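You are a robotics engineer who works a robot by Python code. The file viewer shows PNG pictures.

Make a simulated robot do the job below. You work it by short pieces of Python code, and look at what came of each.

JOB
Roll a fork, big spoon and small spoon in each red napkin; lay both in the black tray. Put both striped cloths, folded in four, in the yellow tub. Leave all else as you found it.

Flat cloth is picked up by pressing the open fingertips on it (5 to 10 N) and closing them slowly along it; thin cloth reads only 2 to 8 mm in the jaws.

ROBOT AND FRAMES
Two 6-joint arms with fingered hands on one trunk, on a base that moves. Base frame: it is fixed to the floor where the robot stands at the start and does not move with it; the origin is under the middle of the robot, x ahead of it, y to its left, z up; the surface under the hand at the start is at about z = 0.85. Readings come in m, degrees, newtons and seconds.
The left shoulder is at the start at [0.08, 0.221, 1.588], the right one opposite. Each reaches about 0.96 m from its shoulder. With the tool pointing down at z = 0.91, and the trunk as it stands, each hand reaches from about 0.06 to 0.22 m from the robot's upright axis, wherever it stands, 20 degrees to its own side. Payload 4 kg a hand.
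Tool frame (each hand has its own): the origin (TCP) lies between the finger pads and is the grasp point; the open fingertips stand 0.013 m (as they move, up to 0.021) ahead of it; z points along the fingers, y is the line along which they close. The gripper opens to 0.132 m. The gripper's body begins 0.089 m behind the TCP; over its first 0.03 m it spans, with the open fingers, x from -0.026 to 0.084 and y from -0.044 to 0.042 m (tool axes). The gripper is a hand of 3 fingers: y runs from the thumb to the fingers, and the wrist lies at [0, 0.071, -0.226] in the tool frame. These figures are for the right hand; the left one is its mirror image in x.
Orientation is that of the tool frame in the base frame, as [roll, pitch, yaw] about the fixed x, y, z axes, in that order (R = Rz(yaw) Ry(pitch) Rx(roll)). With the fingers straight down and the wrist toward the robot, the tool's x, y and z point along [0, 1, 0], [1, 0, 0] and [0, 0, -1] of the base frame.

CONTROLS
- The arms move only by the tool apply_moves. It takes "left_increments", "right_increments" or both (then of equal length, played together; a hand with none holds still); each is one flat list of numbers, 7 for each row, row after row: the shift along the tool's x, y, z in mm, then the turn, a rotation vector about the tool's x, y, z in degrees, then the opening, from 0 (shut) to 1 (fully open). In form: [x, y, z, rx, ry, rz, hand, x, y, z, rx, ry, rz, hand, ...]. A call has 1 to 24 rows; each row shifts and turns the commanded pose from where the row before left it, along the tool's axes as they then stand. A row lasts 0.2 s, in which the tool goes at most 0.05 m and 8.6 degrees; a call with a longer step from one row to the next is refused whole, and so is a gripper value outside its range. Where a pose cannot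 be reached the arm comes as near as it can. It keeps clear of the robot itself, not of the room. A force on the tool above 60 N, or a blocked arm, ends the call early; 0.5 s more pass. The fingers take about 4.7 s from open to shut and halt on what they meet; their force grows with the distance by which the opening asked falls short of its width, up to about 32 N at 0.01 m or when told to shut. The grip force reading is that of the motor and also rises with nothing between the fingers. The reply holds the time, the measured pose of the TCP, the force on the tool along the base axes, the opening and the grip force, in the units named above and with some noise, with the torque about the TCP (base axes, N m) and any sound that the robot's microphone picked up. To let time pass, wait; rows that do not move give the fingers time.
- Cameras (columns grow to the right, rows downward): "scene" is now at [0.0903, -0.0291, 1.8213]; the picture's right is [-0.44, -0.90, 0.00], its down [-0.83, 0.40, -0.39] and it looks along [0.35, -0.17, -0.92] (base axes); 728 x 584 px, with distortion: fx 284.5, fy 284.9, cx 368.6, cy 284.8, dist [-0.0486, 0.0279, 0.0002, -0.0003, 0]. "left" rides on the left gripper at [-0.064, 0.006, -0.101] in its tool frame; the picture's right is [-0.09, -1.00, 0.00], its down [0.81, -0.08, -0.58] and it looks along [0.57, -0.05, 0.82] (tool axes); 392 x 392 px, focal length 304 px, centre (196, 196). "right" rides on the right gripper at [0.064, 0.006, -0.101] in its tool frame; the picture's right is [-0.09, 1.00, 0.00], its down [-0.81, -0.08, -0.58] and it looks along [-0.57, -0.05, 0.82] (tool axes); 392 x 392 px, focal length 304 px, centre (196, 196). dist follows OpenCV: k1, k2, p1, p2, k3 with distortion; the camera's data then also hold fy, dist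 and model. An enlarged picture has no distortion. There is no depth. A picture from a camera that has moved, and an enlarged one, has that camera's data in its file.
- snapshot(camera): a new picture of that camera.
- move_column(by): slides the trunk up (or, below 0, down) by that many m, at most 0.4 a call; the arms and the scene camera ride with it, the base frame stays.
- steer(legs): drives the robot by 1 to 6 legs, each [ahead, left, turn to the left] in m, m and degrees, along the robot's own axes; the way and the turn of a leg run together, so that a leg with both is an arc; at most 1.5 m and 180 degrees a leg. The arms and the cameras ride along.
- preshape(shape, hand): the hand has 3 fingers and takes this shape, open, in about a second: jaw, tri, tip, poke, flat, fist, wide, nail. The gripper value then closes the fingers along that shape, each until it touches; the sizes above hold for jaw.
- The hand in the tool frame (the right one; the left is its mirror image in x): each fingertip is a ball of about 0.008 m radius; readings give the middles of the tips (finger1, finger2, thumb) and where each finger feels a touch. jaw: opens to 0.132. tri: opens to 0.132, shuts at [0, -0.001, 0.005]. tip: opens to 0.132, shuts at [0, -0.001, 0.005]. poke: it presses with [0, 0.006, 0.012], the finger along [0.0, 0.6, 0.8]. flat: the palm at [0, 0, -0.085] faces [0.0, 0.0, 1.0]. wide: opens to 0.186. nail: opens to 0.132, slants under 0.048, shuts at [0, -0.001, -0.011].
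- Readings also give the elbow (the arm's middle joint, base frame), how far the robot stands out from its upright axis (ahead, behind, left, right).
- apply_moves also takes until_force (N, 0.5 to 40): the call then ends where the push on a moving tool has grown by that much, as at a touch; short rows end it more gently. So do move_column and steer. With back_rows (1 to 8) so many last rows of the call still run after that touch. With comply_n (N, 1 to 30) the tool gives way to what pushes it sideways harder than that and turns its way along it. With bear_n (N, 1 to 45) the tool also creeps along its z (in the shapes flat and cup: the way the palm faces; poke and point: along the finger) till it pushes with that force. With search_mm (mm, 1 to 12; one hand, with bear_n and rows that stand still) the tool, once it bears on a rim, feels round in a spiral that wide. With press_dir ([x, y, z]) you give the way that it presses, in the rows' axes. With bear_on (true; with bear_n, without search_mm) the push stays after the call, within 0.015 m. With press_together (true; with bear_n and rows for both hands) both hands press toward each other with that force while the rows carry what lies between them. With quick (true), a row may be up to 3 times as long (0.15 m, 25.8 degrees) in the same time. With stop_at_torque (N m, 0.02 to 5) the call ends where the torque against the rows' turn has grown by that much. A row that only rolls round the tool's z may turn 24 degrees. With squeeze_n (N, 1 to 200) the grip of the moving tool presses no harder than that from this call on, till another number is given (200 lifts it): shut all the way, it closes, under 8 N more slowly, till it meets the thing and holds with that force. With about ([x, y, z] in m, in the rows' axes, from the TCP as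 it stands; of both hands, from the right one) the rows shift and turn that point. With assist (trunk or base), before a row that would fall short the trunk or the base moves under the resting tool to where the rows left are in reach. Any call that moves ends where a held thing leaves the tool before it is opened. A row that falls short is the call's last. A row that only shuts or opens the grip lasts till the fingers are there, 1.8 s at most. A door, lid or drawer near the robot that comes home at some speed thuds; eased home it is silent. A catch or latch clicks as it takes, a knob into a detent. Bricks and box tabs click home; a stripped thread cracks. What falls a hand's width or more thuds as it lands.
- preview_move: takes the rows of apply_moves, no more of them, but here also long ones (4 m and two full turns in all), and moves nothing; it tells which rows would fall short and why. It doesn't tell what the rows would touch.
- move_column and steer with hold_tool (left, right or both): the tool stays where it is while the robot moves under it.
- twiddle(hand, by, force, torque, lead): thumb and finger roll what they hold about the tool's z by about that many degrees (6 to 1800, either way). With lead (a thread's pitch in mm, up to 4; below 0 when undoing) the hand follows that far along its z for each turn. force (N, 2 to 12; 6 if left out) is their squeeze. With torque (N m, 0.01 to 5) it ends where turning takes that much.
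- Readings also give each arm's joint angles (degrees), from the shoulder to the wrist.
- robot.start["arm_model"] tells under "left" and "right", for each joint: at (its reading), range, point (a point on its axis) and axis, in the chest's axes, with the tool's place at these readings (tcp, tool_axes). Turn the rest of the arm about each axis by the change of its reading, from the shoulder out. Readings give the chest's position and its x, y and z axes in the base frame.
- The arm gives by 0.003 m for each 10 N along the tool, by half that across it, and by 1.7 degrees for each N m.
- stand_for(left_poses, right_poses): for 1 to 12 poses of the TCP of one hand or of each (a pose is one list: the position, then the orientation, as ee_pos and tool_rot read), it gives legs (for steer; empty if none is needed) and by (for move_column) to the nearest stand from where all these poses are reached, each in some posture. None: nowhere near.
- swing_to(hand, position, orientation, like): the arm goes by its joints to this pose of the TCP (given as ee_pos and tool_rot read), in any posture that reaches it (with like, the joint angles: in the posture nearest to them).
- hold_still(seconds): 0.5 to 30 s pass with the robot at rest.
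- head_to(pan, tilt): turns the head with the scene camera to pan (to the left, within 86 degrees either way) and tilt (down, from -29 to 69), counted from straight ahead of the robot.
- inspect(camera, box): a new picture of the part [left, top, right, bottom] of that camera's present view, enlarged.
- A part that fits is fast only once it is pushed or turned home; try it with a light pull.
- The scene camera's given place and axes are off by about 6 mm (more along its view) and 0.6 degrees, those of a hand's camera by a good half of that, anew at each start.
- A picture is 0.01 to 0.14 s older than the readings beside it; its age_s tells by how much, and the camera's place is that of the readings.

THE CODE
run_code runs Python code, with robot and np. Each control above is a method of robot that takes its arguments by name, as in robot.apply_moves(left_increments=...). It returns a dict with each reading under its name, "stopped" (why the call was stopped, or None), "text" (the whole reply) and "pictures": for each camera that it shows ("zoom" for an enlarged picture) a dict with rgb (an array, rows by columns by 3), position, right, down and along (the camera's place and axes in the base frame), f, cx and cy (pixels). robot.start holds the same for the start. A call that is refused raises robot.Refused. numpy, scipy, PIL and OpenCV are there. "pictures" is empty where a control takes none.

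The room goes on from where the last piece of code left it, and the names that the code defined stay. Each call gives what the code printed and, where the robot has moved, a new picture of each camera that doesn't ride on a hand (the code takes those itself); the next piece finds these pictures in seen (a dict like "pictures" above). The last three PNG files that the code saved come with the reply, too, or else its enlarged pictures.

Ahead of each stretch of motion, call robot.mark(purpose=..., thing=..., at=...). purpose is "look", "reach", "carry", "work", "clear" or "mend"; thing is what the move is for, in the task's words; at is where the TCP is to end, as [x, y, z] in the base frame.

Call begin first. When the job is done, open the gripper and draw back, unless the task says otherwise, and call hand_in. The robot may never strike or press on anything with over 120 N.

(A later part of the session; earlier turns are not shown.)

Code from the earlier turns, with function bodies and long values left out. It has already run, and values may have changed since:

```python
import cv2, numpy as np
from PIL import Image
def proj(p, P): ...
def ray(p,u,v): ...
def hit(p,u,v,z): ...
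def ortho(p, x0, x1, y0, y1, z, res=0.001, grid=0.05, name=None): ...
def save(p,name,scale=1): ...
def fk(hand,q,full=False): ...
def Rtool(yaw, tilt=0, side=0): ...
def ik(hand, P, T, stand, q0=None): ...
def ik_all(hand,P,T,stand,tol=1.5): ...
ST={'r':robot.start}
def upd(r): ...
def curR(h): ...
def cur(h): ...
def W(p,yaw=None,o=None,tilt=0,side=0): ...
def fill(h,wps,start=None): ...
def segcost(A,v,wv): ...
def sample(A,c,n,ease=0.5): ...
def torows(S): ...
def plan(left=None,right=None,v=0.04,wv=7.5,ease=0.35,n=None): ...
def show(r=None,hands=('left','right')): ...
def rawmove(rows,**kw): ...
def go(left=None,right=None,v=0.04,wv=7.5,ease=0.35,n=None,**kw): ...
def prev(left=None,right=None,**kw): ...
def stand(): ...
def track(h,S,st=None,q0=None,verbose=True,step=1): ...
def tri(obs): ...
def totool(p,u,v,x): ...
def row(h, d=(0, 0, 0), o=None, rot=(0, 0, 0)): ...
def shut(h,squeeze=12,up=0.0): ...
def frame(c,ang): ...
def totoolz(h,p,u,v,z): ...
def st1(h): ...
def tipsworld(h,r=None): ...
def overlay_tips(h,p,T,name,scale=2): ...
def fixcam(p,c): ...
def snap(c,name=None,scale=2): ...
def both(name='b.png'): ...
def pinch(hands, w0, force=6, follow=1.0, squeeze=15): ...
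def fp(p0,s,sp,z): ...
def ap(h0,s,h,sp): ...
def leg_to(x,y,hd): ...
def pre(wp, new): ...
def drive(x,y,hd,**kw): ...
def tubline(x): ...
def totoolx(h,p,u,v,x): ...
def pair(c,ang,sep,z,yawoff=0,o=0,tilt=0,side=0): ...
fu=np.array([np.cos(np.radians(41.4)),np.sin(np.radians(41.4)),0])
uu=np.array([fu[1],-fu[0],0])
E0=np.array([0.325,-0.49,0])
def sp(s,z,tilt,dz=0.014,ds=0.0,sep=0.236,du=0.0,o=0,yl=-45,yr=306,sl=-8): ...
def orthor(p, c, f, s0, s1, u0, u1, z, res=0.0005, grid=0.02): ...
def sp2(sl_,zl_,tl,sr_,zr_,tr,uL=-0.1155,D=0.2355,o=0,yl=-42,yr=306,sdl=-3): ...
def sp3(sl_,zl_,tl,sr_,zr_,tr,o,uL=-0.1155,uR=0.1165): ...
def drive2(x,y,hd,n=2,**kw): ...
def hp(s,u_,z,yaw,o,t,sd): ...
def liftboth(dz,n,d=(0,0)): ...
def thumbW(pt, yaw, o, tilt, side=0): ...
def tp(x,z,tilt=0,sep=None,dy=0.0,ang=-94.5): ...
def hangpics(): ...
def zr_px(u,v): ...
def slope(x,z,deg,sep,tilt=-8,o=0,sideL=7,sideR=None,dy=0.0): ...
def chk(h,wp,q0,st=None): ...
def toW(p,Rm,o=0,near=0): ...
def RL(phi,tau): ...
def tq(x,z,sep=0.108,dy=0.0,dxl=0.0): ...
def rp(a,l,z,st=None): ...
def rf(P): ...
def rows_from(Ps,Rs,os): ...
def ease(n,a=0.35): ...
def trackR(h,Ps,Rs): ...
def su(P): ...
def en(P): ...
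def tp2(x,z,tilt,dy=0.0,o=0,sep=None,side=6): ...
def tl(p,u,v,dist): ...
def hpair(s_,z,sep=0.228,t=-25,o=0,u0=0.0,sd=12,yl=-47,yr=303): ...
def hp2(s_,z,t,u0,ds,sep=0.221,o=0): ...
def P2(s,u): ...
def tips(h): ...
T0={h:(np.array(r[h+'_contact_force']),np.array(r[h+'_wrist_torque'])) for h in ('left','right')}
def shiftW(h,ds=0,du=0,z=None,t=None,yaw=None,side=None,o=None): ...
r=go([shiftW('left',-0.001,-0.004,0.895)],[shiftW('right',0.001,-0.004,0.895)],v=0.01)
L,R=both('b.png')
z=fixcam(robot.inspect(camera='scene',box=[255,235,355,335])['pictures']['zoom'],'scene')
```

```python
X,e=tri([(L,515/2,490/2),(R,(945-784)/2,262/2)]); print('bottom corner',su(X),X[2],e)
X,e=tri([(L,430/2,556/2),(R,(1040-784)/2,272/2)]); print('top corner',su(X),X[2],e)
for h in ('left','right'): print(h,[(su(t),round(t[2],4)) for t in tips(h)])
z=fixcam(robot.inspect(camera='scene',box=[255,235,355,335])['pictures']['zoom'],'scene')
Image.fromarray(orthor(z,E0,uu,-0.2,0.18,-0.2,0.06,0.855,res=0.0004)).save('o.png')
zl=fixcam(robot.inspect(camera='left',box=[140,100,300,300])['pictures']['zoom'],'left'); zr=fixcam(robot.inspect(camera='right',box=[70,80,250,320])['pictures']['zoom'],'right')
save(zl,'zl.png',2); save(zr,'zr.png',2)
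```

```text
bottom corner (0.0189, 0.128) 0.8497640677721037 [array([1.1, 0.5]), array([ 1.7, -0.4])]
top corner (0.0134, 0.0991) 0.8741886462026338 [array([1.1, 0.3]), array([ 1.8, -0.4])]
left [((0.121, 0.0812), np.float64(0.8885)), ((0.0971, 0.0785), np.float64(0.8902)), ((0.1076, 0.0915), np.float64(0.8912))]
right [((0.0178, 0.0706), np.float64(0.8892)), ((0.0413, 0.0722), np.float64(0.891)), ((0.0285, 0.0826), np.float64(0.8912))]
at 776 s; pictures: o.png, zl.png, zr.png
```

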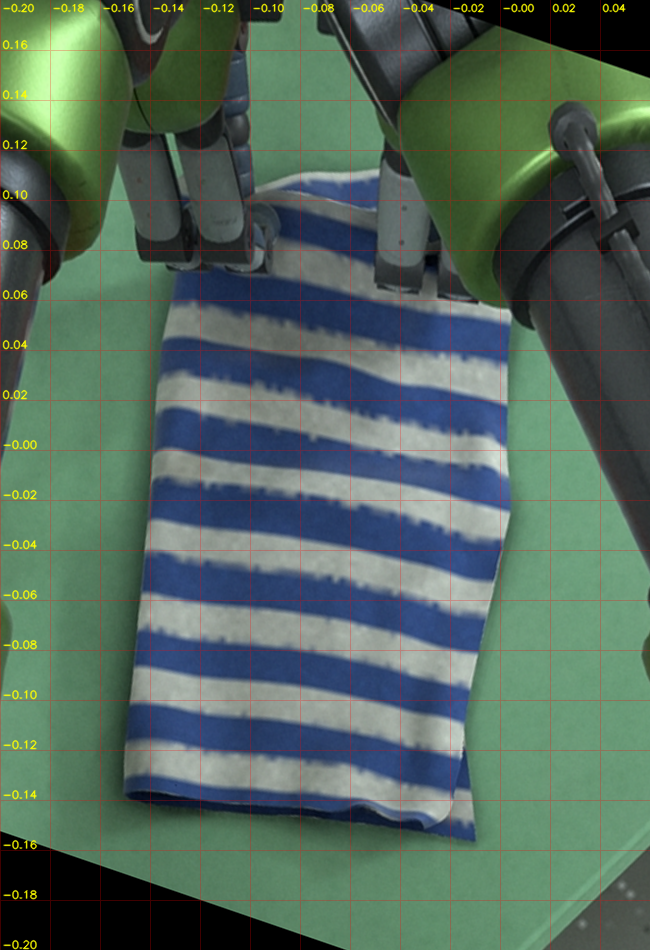

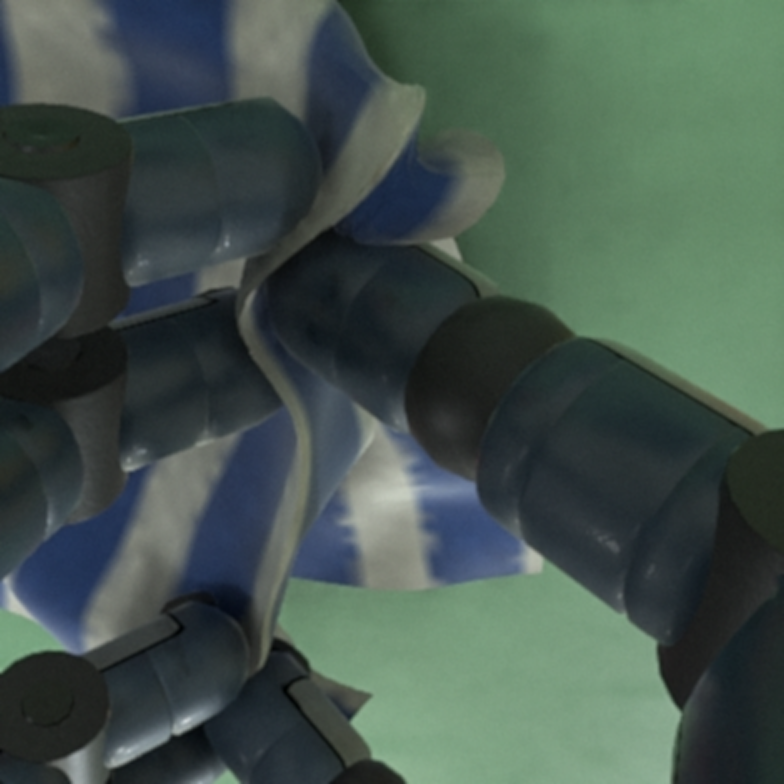

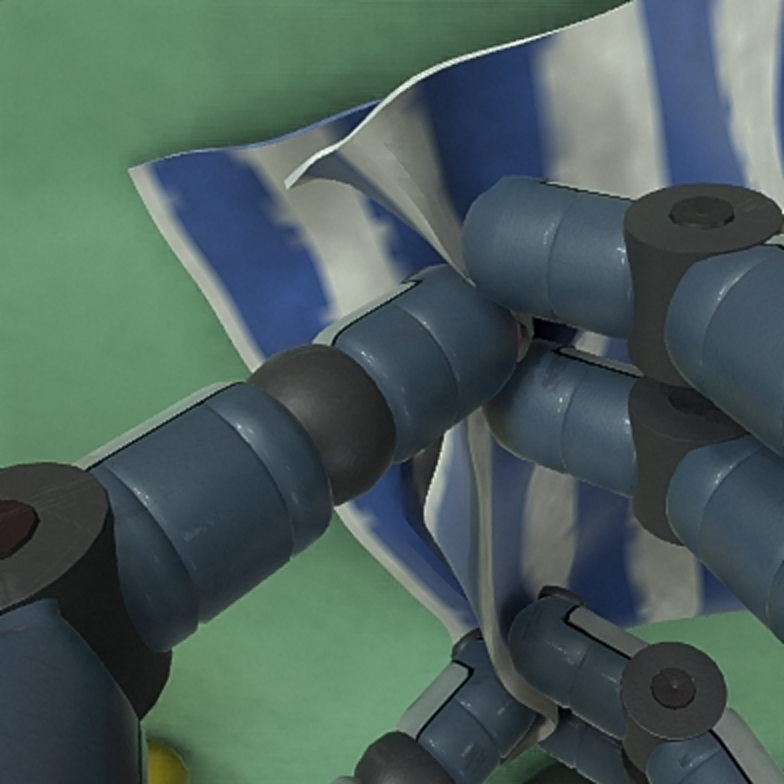

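```python
robot.mark(purpose='mend',thing='blue striped cloth',at=[float(x) for x in (*P2(0.03,0.082),0.864)])
r=go([shiftW('left',0.0,0.004,0.874)],[shiftW('right',0.001,0.0046,0.8675,t=2.5)],v=0.012)
w=0.033
rows=[[0,-1,0,0,0,0,0.008/0.132],[0,-4,0,0,0,0,0.016/0.132],[0,-4,0,0,0,0,0.024/0.132],[0,-4.5,0,0,0,0,w/0.132],[0,0,0,0,0,0,w/0.132],[0,0,0,0,0,0,w/0.132]]
r=rawmove({'right':np.array(rows,float)})
L,R=both('b.png'); show()
for h in ('left','right'): print(h,[(su(t),round(t[2],4)) for t in tips(h)])
zr=fixcam(robot.inspect(camera='right',box=[70,80,290,320])['pictures']['zoom'],'right'); save(zr,'zr.png',2)
```

```text
t 779.3 stopped: None | base [-0.0227, -0.085, -41.5] chest z 1.4975
  left [ 0.465  -0.4849  0.8738] [-142.9    2.1    5.6] w 0.0074 g 20.3 F [0.2, -0.6, 1.1] q [-18.2, 22.4, 0.0, 63.4, 0.0, -47.5, -171.0]
  right [ 0.4083 -0.5422  0.8657] [217.    2.7  -5.7] w 0.0273 g 3.8 F [-1.1, -0.4, -0.1] q [-18.0, 20.4, 0.0, 65.1, -17.4, -51.1, -141.6]
left [((0.1211, 0.0845), np.float64(0.8704)), ((0.0971, 0.0817), np.float64(0.872)), ((0.1077, 0.0948), np.float64(0.873))]
right [((0.0181, 0.0763), np.float64(0.8628)), ((0.0419, 0.078), np.float64(0.8655)), ((0.0261, 0.1124), np.float64(0.8639))]
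at 779 s; pictures: scene, b.png, zr.png
```

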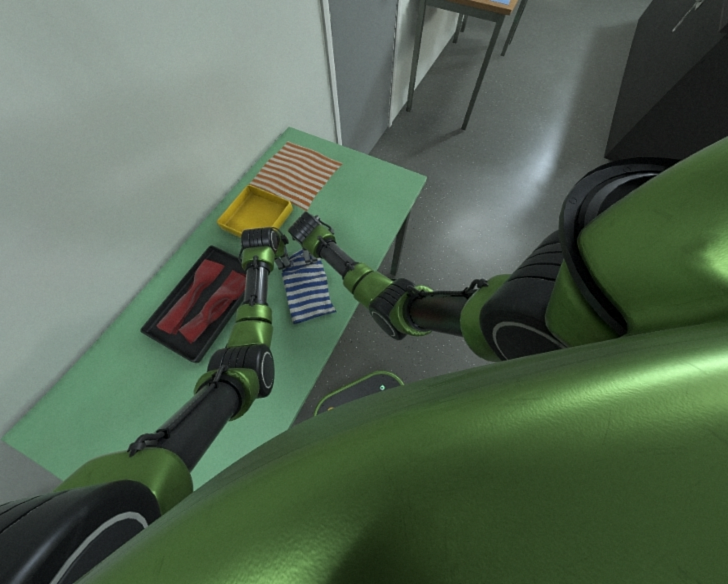

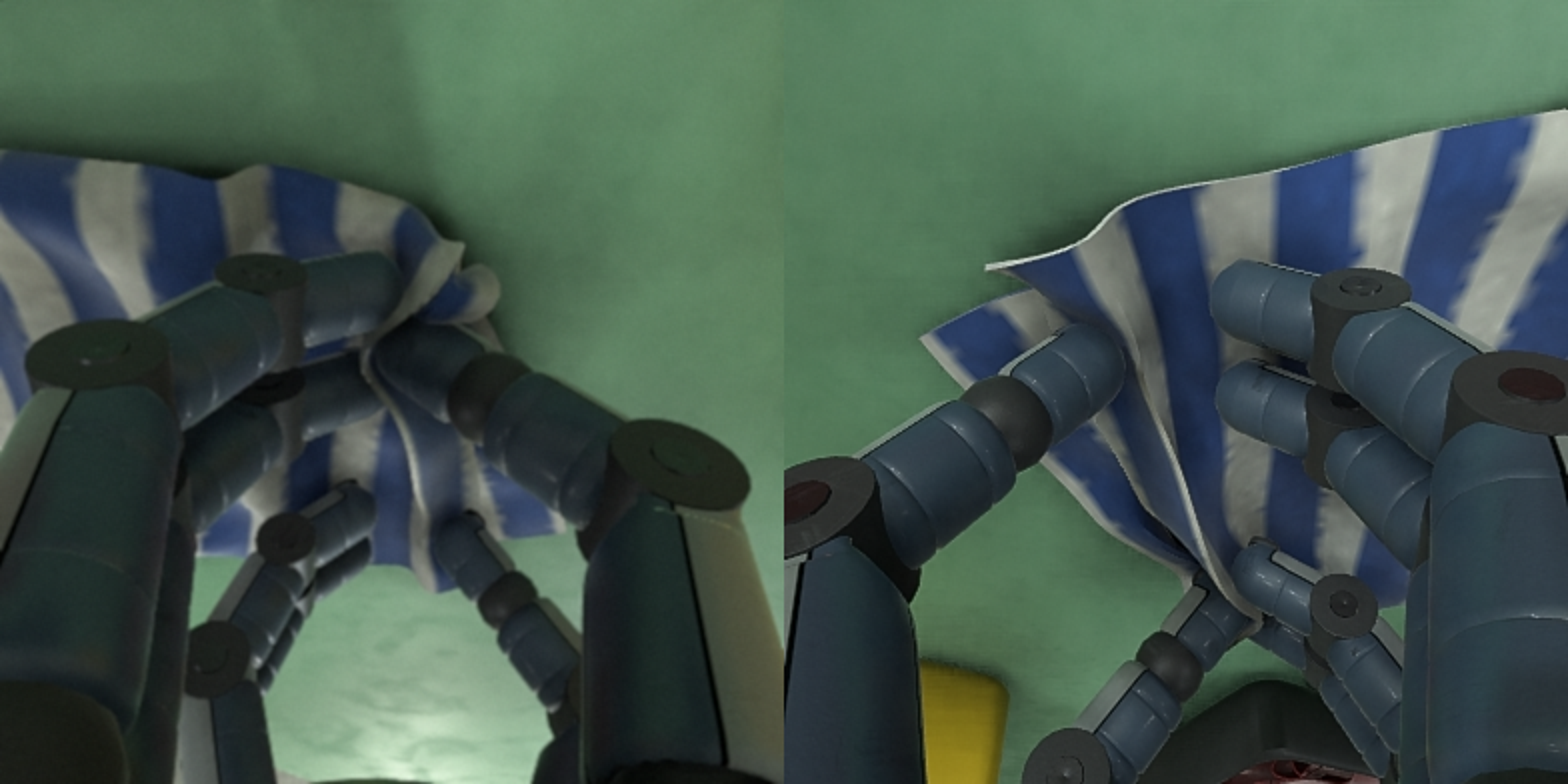

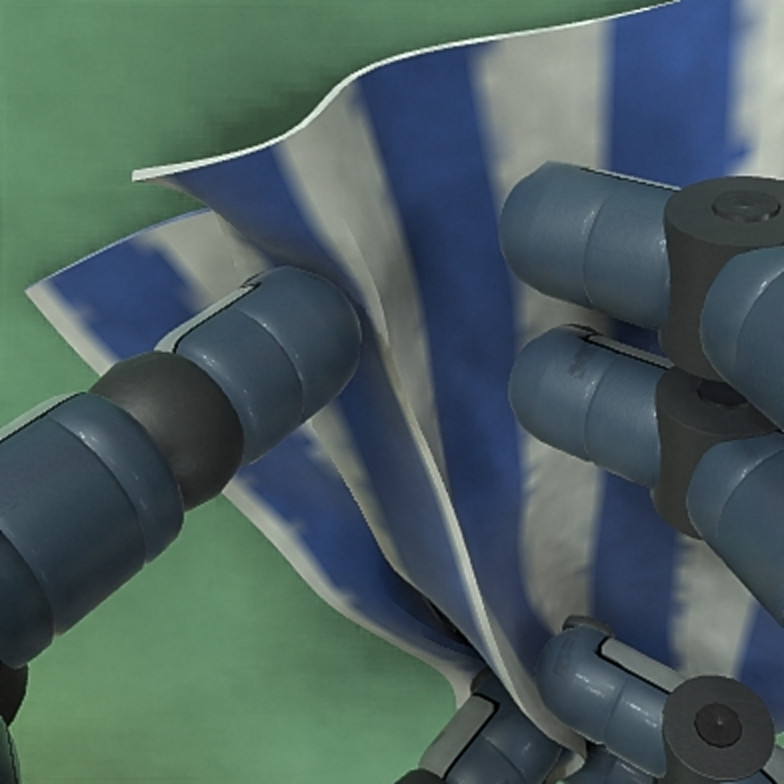

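```python
X,e=tri([(L,565/2,532/2),(R,(920-784)/2,338/2)]); print('bottom corner',su(X),X[2],e)
for uv in [(110,375),(225,490),(330,595),(400,640)]:
    print('bottom edge',su(hit(zr,uv[0]/2,uv[1]/2,0.852)))
for uv in [(215,220),(250,265),(310,420),(370,530)]:
    print('top edge',su(hit(zr,uv[0]/2,uv[1]/2,0.853)))
r=upd(robot.hold_still(seconds=0.5)); st1('right'); print([(su(t),round(t[2],4)) for t in tips('right')])
```

```text
bottom corner (0.0212, 0.1452) 0.8503477002805191 [array([2., 1.]), array([ 3.1, -1.2])]
bottom edge (0.0363, 0.1408)
bottom edge (0.0623, 0.1325)
bottom edge (0.092, 0.1231)
bottom edge (0.1082, 0.1138)
top edge (0.0147, 0.1184)
top edge (0.022, 0.1161)
top edge (0.0499, 0.1156)
top edge (0.0757, 0.1123)
[0.4084, -0.5418, 0.8665] w 0.0239 g 1.2 F [-1.2, -0.1, 0.8] touch None tips [[0.0118, 0.0174, 0.0052], [-0.0124, 0.017, 0.0042], [-0.0002, -0.0201, 0.0026]]
[((0.0185, 0.0755), np.float64(0.8609)), ((0.0424, 0.0779), np.float64(0.8643)), ((0.0272, 0.1139), np.float64(0.863))]
at 780 s; pictures: scene
```

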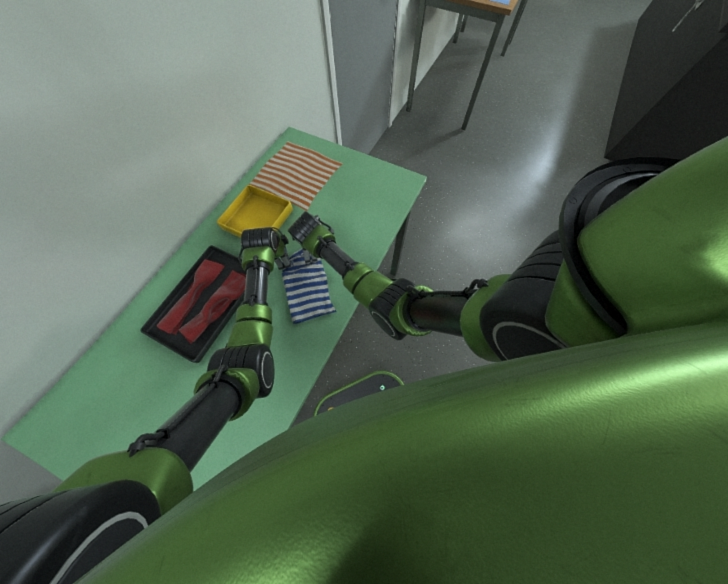

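```python
o0=0.034/0.132
Ra=shiftW('right',0.0,0.004,0.8715,o=o0,yaw=220)
Rb=thumbW((*P2(0.0345,0.1355),0.866),226,o0,3,-6.5)
Rc=Rb.copy(); Rc[2]-=0.002
r=go(right=[Ra,Rb,Rc],v=0.006,n=7)
r=upd(robot.hold_still(seconds=0.5)); T0['right']=(np.array(r['right_contact_force']),np.array(r['right_wrist_torque']))
L,R=both('b.png'); show()
print([(su(t),round(t[2],4)) for t in tips('right')])
zr=fixcam(robot.inspect(camera='right',box=[70,80,290,320])['pictures']['zoom'],'right'); save(zr,'zr.png',2)
```

```text
t 782.2 stopped: None | base [-0.0227, -0.085, -41.5] chest z 1.4976
  left [ 0.465  -0.4847  0.8739] [-142.9    2.1    5.7] w 0.0074 g 20.5 F [0.4, -0.3, 0.8] q [-18.1, 22.4, 0.0, 63.4, 0.1, -47.4, -171.0]
  right [ 0.4223 -0.5508  0.8691] [226.    3.1  -6.2] w 0.0344 g 0.1 F [-0.7, 0.1, -0.5] q [-16.4, 23.5, 0.0, 61.1, -9.0, -47.9, -155.0]
[((0.019, 0.0858), np.float64(0.8632)), ((0.0434, 0.0844), np.float64(0.8669)), ((0.0348, 0.1357), np.float64(0.8643))]
at 782 s; pictures: scene, b.png, zr.png
```

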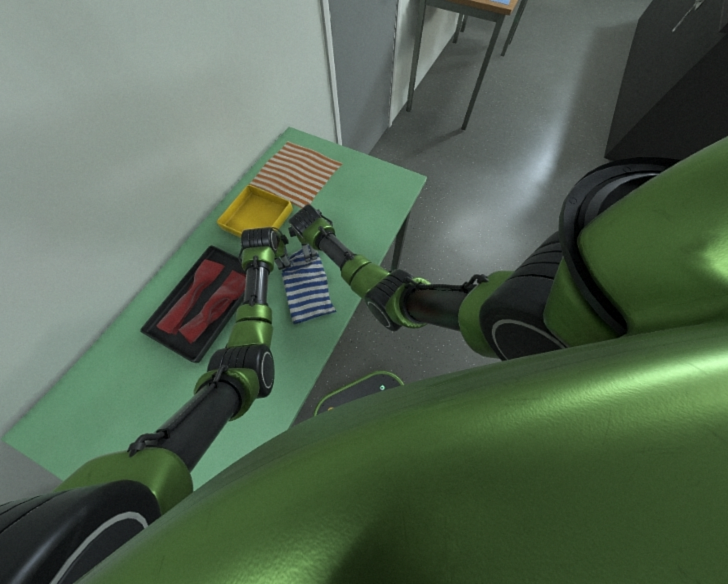

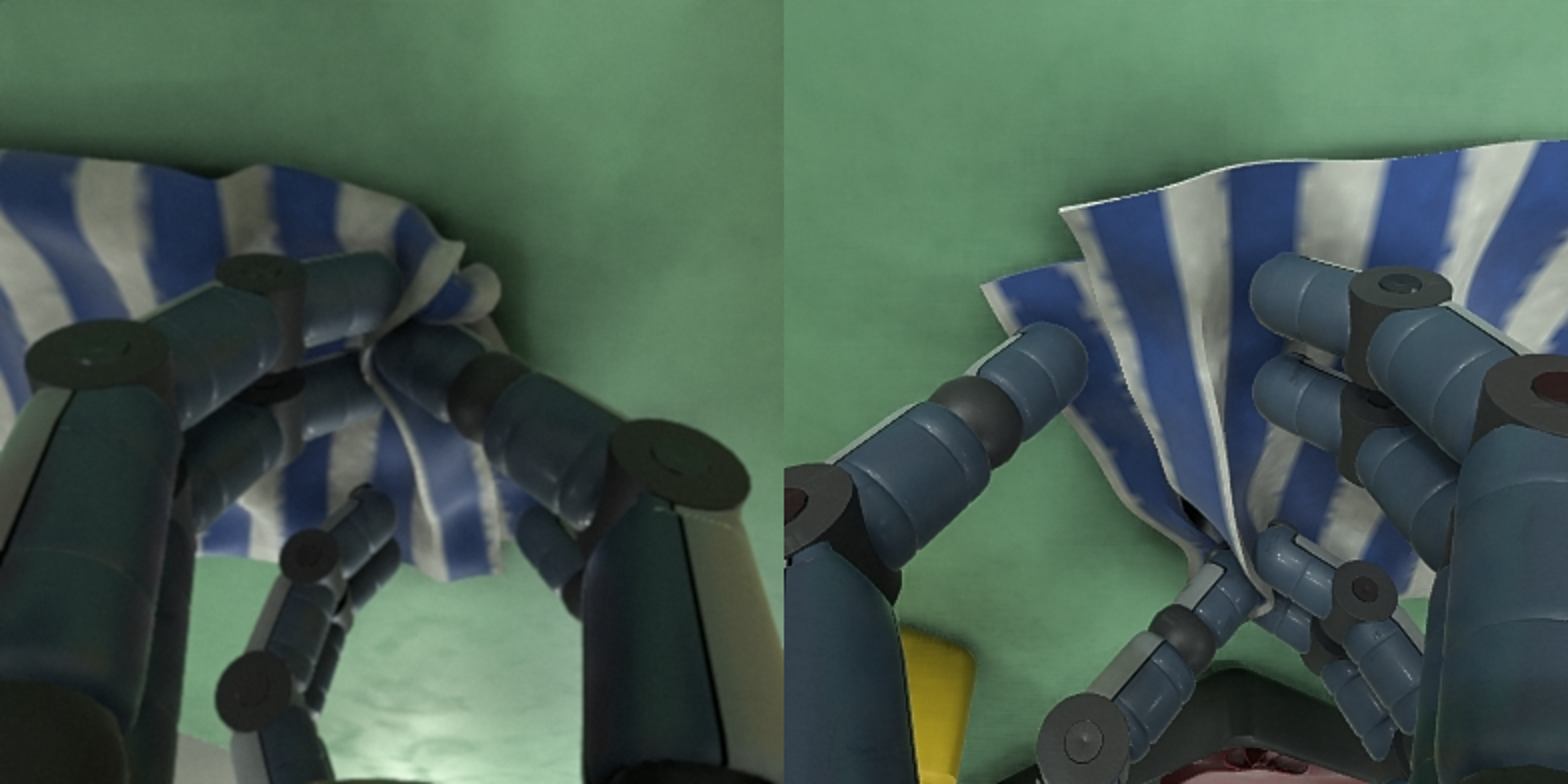

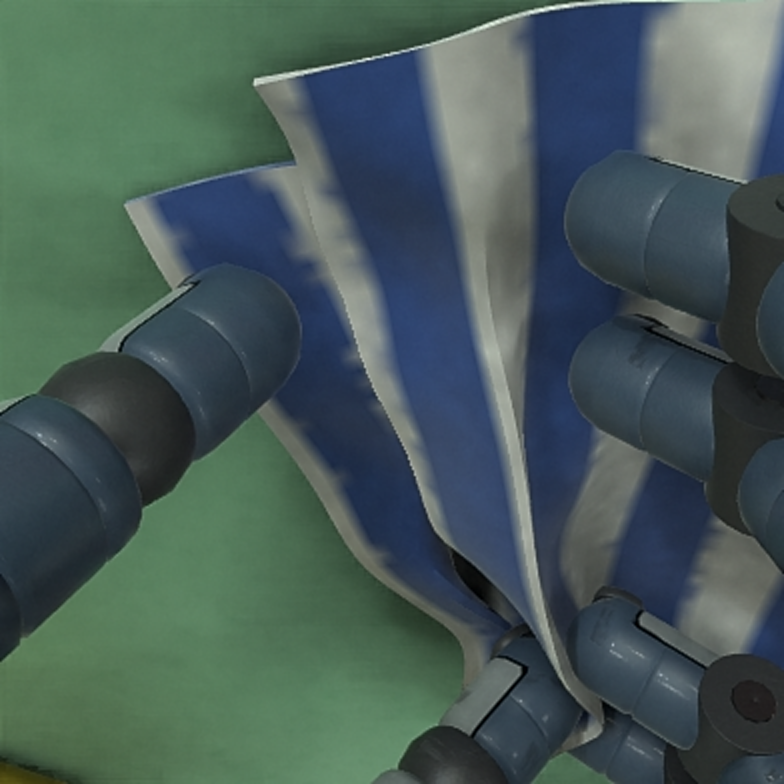

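```python
def closerows(ws,w0,dt,f=1.0,still=0):
    rows=[[0,0,0,0,0,0,w0/0.132]]*still; last=w0
    for w,d in zip(ws,dt):
        rows.append([0,f*(last-w)*500,0,-d,0,0,w/0.132]); last=w
    return rows
def cop(h):
    r=ST['r']; dF=curR(h).T@(np.array(r[h+'_contact_force'])-T0[h][0]); dT=curR(h).T@(np.array(r[h+'_wrist_torque'])-T0[h][1])
    print(h,'dF',np.round(dF,1),'dT',np.round(dT,3),'cop y',round((dT[0]+0.013*dF[1])/dF[2],4),'w',r[h+'_width'],r.get(h+'_touch'))
rows=closerows([0.030,0.026,0.022,0.018],0.034,[0.3,0.4,0.5,0.6],still=5)+[[0,0,0,0,0,0,0.018/0.132]]*2
r=rawmove({'right':np.array(rows,float)},bear_n=7,squeeze_n=20); cop('right'); print([(su(t),round(t[2],4)) for t in tips('right')],cur('right'))
L,R=both('b.png')
zr=fixcam(robot.inspect(camera='right',box=[70,80,290,320])['pictures']['zoom'],'right'); save(zr,'zr.png',2)
```

```text
right dF [-0.   0.5 -8.9] dT [0.035 0.091 0.013] cop y -0.0047 w 0.0149 None
[((0.0203, 0.0934), np.float64(0.8614)), ((0.0439, 0.0883), np.float64(0.8611)), ((0.0337, 0.1128), np.float64(0.8619))] [  0.4176  -0.545    0.8636 225.9761   4.3742  -6.2182   0.1364]
at 785 s; pictures: scene, b.png, zr.png
```

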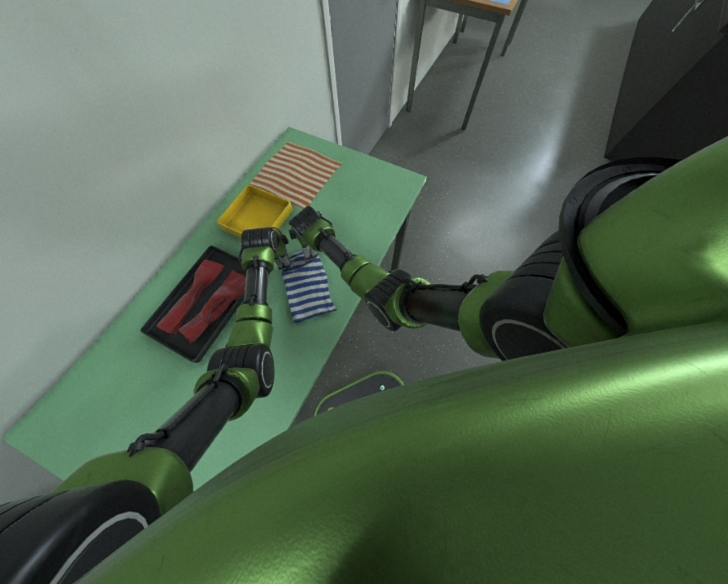

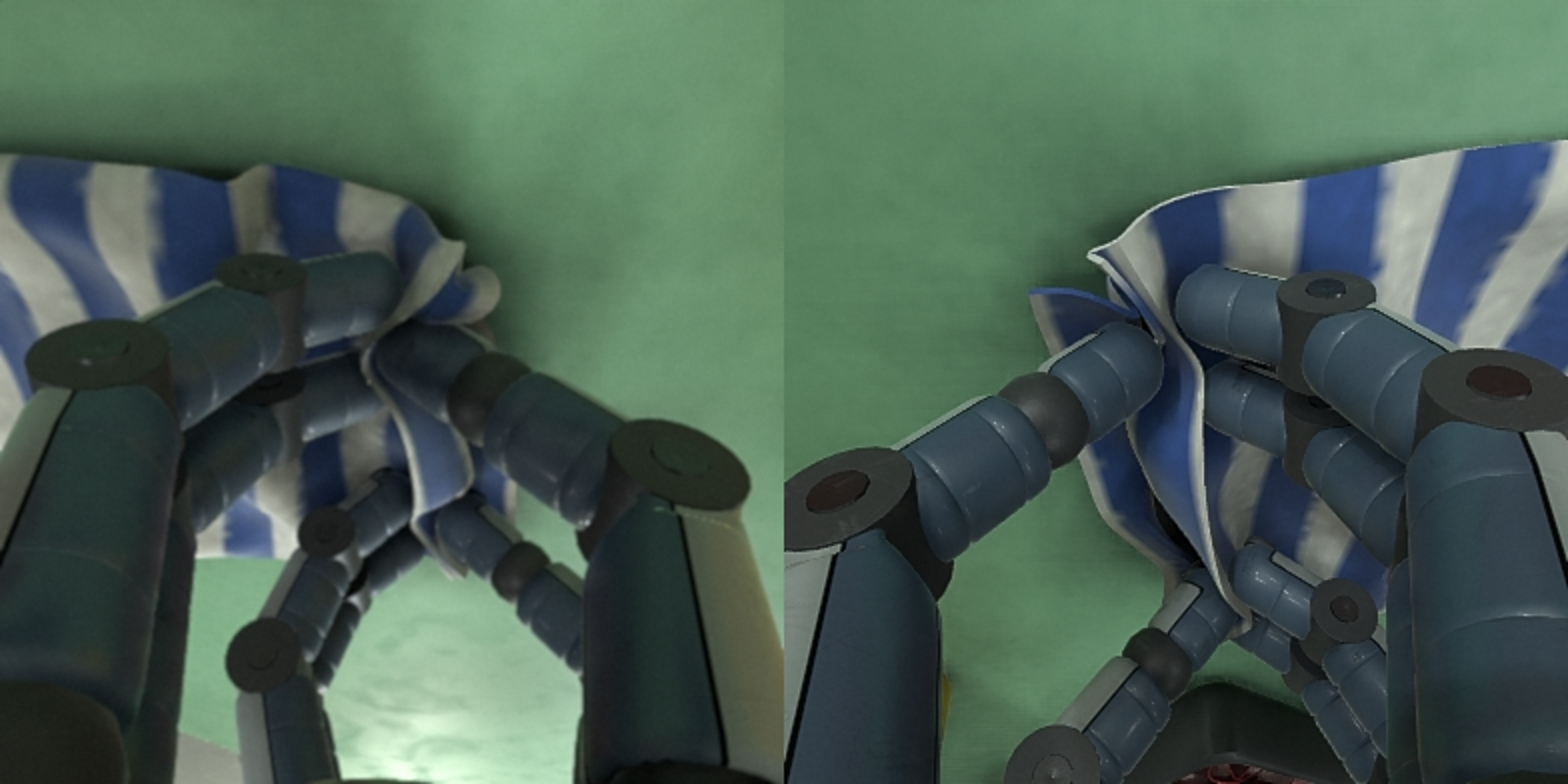

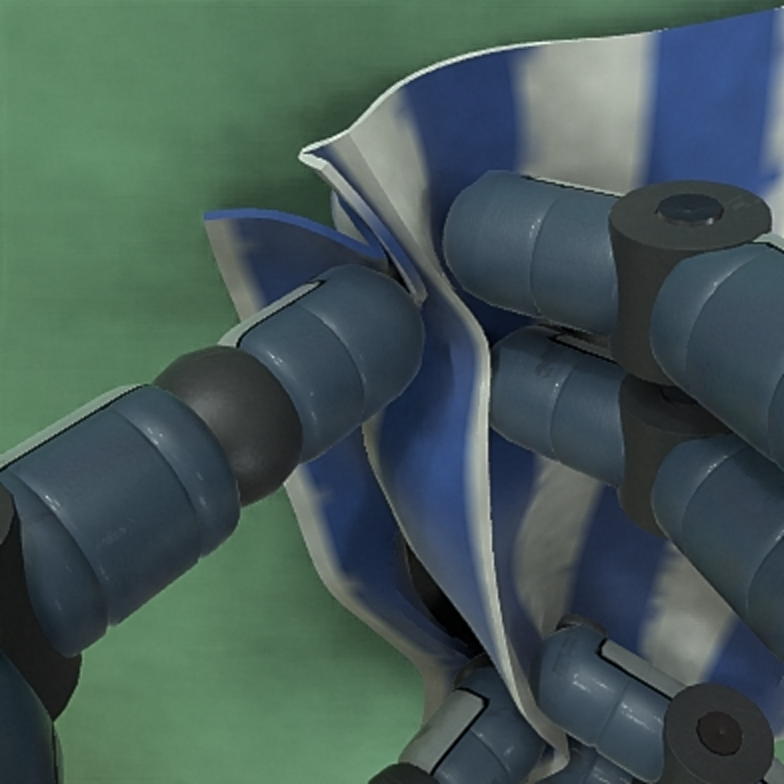

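```python
rows=closerows([0.014,0.010,0.006,0.0],0.018,[0.6,0.7,0.7,0.3],f=0.6)+[[0,0,0,0,0,0,0]]*2
r=rawmove({'right':np.array(rows,float)},bear_n=7,squeeze_n=20); cop('right'); st1('right')
robot.mark(purpose='work',thing='blue striped cloth',at=[float(x) for x in (*P2(0.075,-0.12),0.88)])
print(su(cur('left')[:3]),su(cur('right')[:3]))
r=go([shiftW('left',0.0,-0.003,0.90)],[shiftW('right',0.0,-0.010,0.90,t=2)],v=0.012)
L,R=both('b.png'); show()
z=fixcam(robot.inspect(camera='scene',box=[255,235,355,335])['pictures']['zoom'],'scene')
Image.fromarray(orthor(z,E0,uu,-0.2,0.18,-0.2,0.06,0.855,res=0.0004)).save('o.png')
```

```text
right dF [-1.3 -0.5 -7.9] dT [-0.037  0.118  0.018] cop y 0.0055 w 0.009 None
[0.414, -0.5413, 0.8634] w 0.009 g 20.3 F [0.6, -0.6, 7.4] touch None tips [[0.0123, 0.0072, 0.002], [-0.0117, 0.0061, 0.0025], [0.0002, -0.007, 0.0015]]
(0.1085, 0.0883) (0.0328, 0.0973)
t 788.1 stopped: None | base [-0.0227, -0.085, -41.5] chest z 1.4976
  left [ 0.4632 -0.4821  0.8995] [-142.9    2.1    5.6] w 0.0074 g 20.1 F [0.6, -0.5, -0.3] q [-18.2, 21.2, 0.0, 69.6, 0.0, -52.4, -171.0]
  right [ 0.4059 -0.5335  0.8965] [226.6   2.5  -6.3] w 0.0071 g 20.1 F [-0.6, 0.1, -1.0] q [-17.4, 18.3, 0.0, 73.3, -8.6, -54.4, -155.8]
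at 789 s; pictures: scene, b.png, o.png
```

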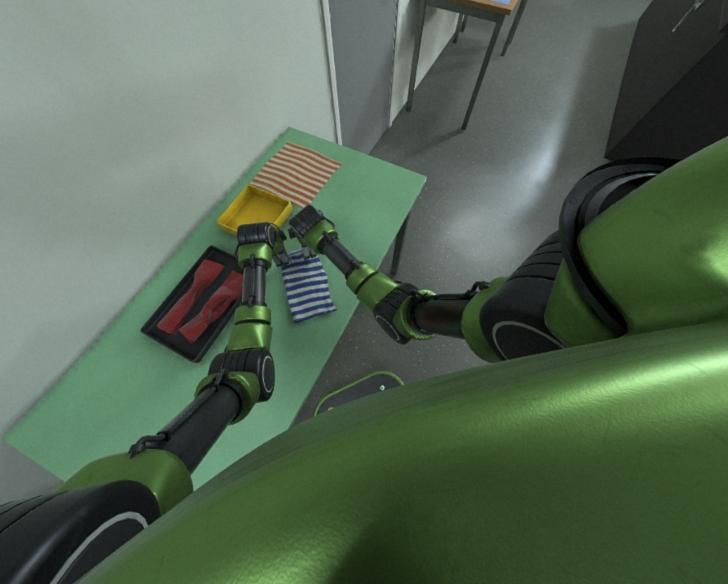

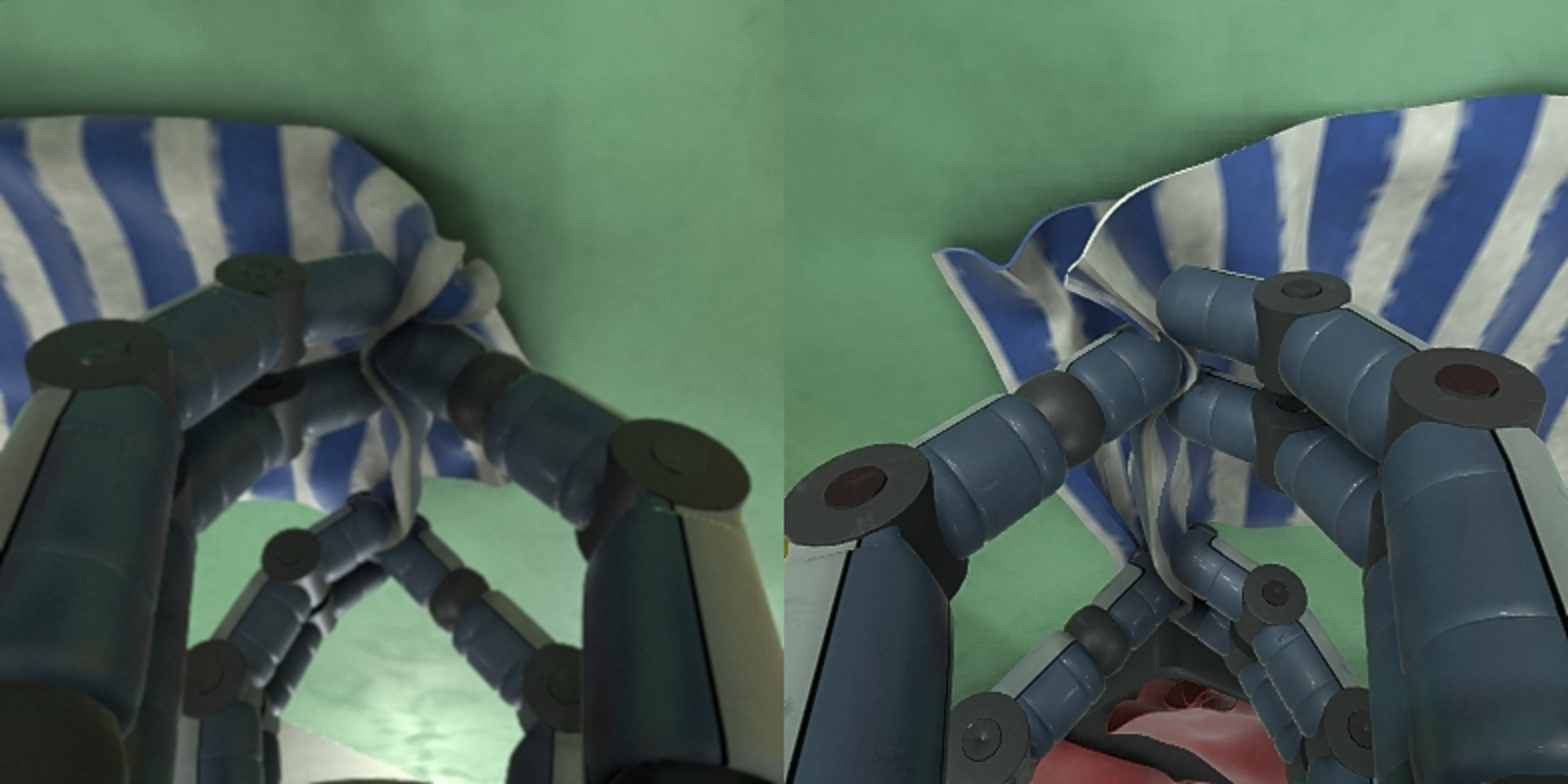

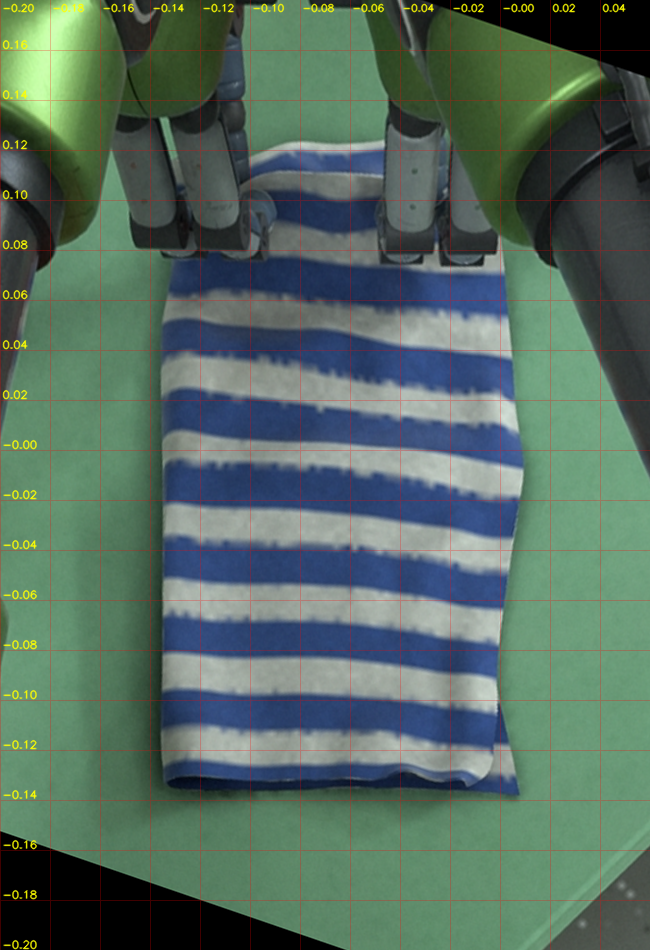

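```python
zl=fixcam(robot.inspect(camera='left',box=[160,130,300,290])['pictures']['zoom'],'left'); zr=fixcam(robot.inspect(camera='right',box=[60,80,250,320])['pictures']['zoom'],'right')
save(zl,'zl.png',2); save(zr,'zr.png',2)
for a in [(505,486),(520,490)]:
    X,e=tri([(L,a[0]/2,a[1]/2),(R,(935-784)/2,253/2)]); print('bottom corner',su(X),X[2],e)
```

```text
bottom corner (0.024, 0.1301) 0.8617290018963282 [array([10.7,  3.7]), array([16.9, -1.9])]
bottom corner (0.0239, 0.1326) 0.8620997057603453 [array([7.1, 2.4]), array([11. , -1.5])]
at 793 s; pictures: zl.png, zr.png
```

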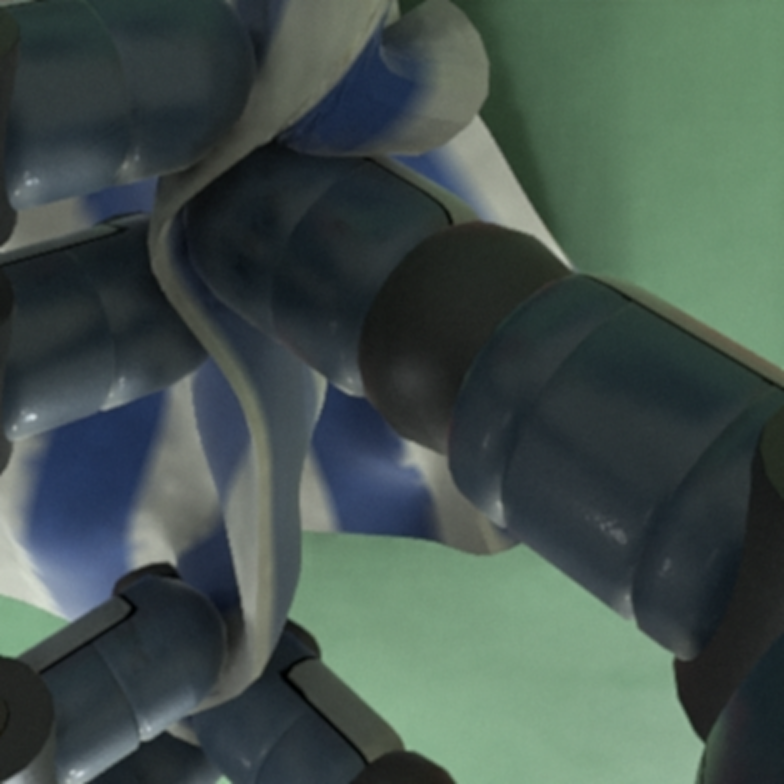

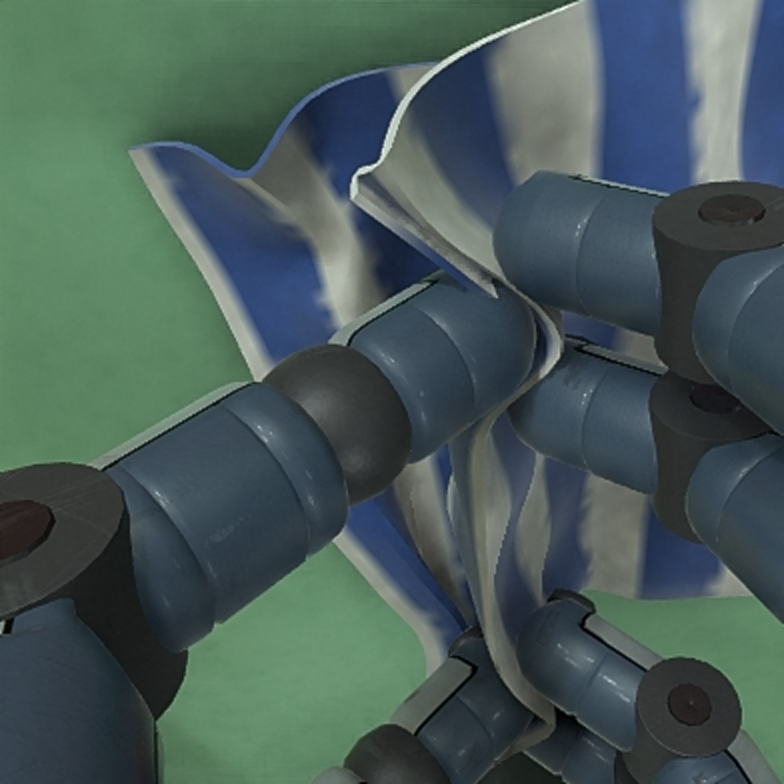

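```python
robot.mark(purpose='work',thing='blue striped cloth',at=[float(x) for x in (*P2(0.07,-0.092),0.879)])
def hq(u,z,t,sl=0.108,sr=0.033,yl=-141,yr=225,dl=0.0,o=0,sdl=5.6,sdr=-6.3):
    return hp(sl,u+dl,z,yl,o,t,sdl),hp(sr,u-dl,z,yr,o,t,sdr)
wp=[hq(0.066,0.932,0,yl=-142,yr=226),hq(0.018,0.957,-8),hq(-0.035,0.947,-16,yl=-140)]
Ss,rows=plan([w[0] for w in wp],[w[1] for w in wp],v=0.022)
print(len(rows['left']),[track(h,Ss[h],verbose=False)[0] for h in Ss])
r=rawmove(rows); show()
L,R=both('b.png')
z=fixcam(robot.inspect(camera='scene',box=[255,235,355,335])['pictures']['zoom'],'scene'); save(z,'z.png')
```

```text
7 [np.float64(2.3251651275884883e-12), np.float64(2.156708165212265e-12)]
t 795.2 stopped: None | base [-0.0227, -0.085, -41.5] chest z 1.4976
  left [ 0.3829 -0.3921  0.9476] [-139.9  -16.     5.4] w 0.0074 g 20.2 F [-0.1, -0.7, 0.6] q [-25.0, -7.5, 0.0, 107.7, -13.7, -45.3, -157.4]
  right [ 0.3271 -0.4413  0.9472] [224.8 -16.2  -6.2] w 0.0068 g 20.1 F [-1.2, -0.6, -0.1] q [-30.9, -7.3, 0.0, 107.4, -30.8, -51.4, -135.7]
at 796 s; pictures: scene, b.png, z.png
```

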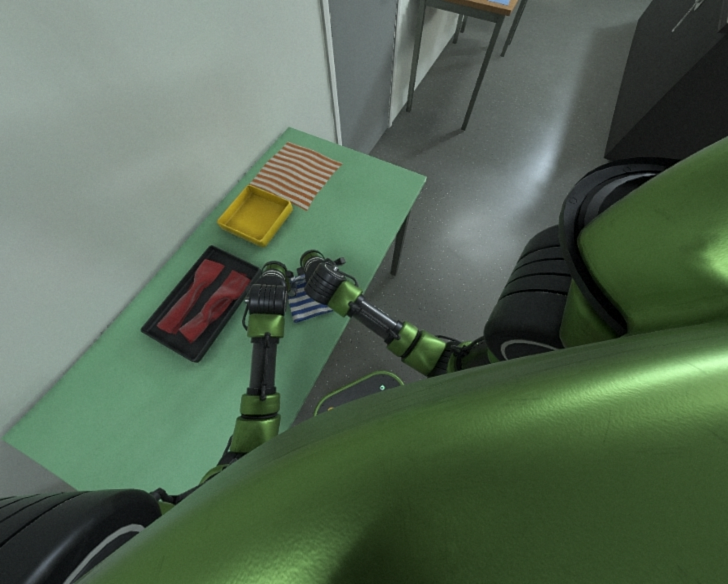

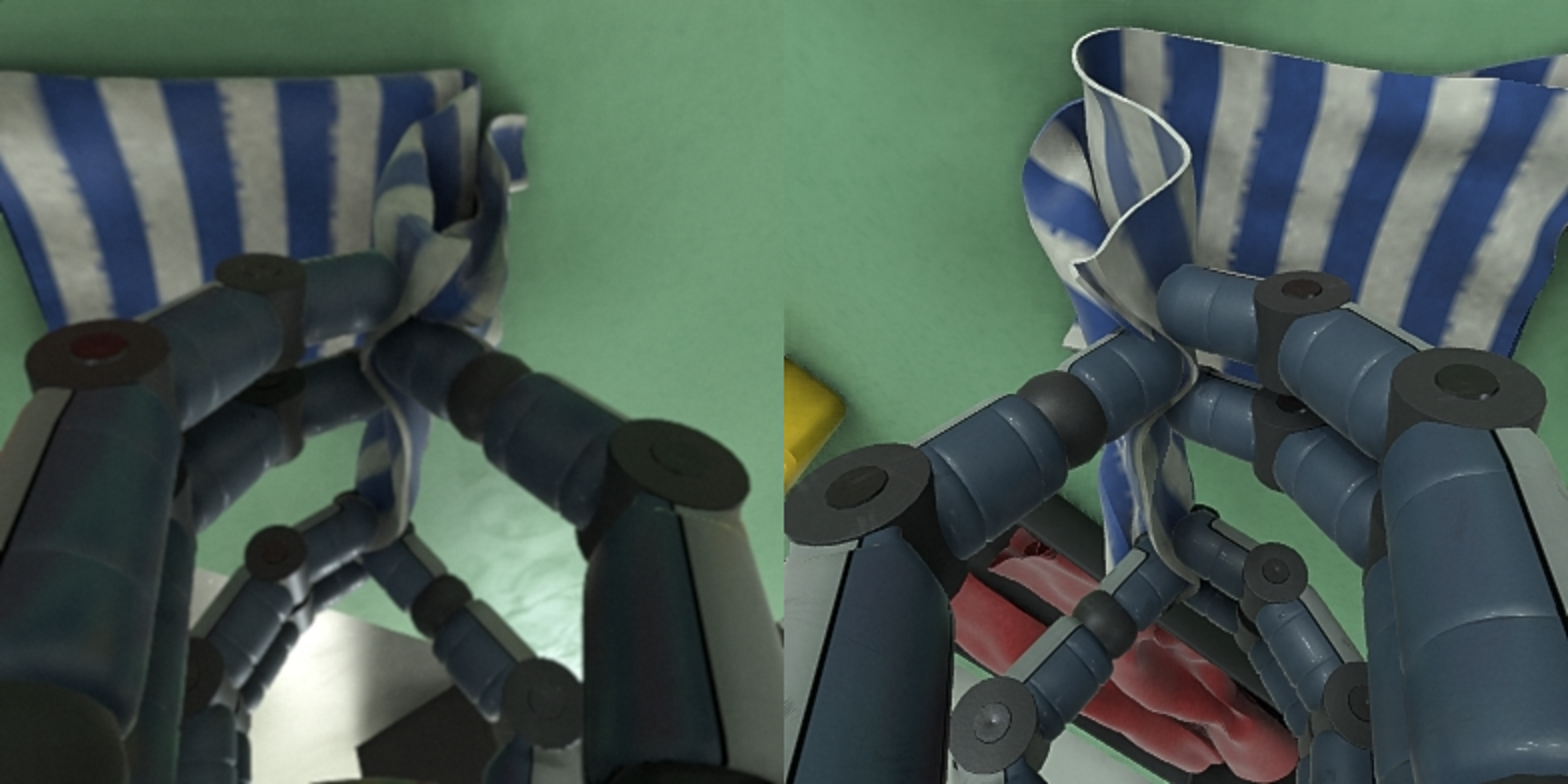

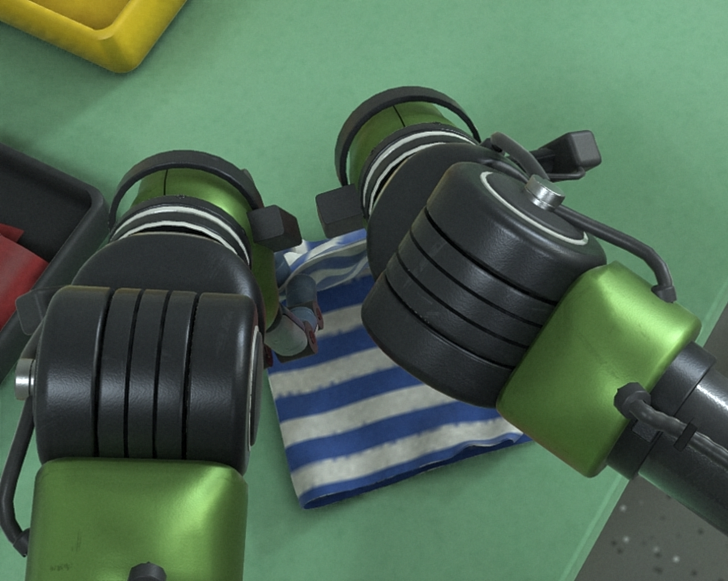

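```python
a=orthor(L,E0,uu,-0.16,0.07,-0.17,0.03,0.856,res=0.00028,grid=0.01); b=orthor(R,E0,uu,-0.16,0.07,-0.17,0.03,0.856,res=0.00028,grid=0.01)
Image.fromarray(np.hstack([a,b])).save('o.png')
```

```text
at 796 s; pictures: o.png
```

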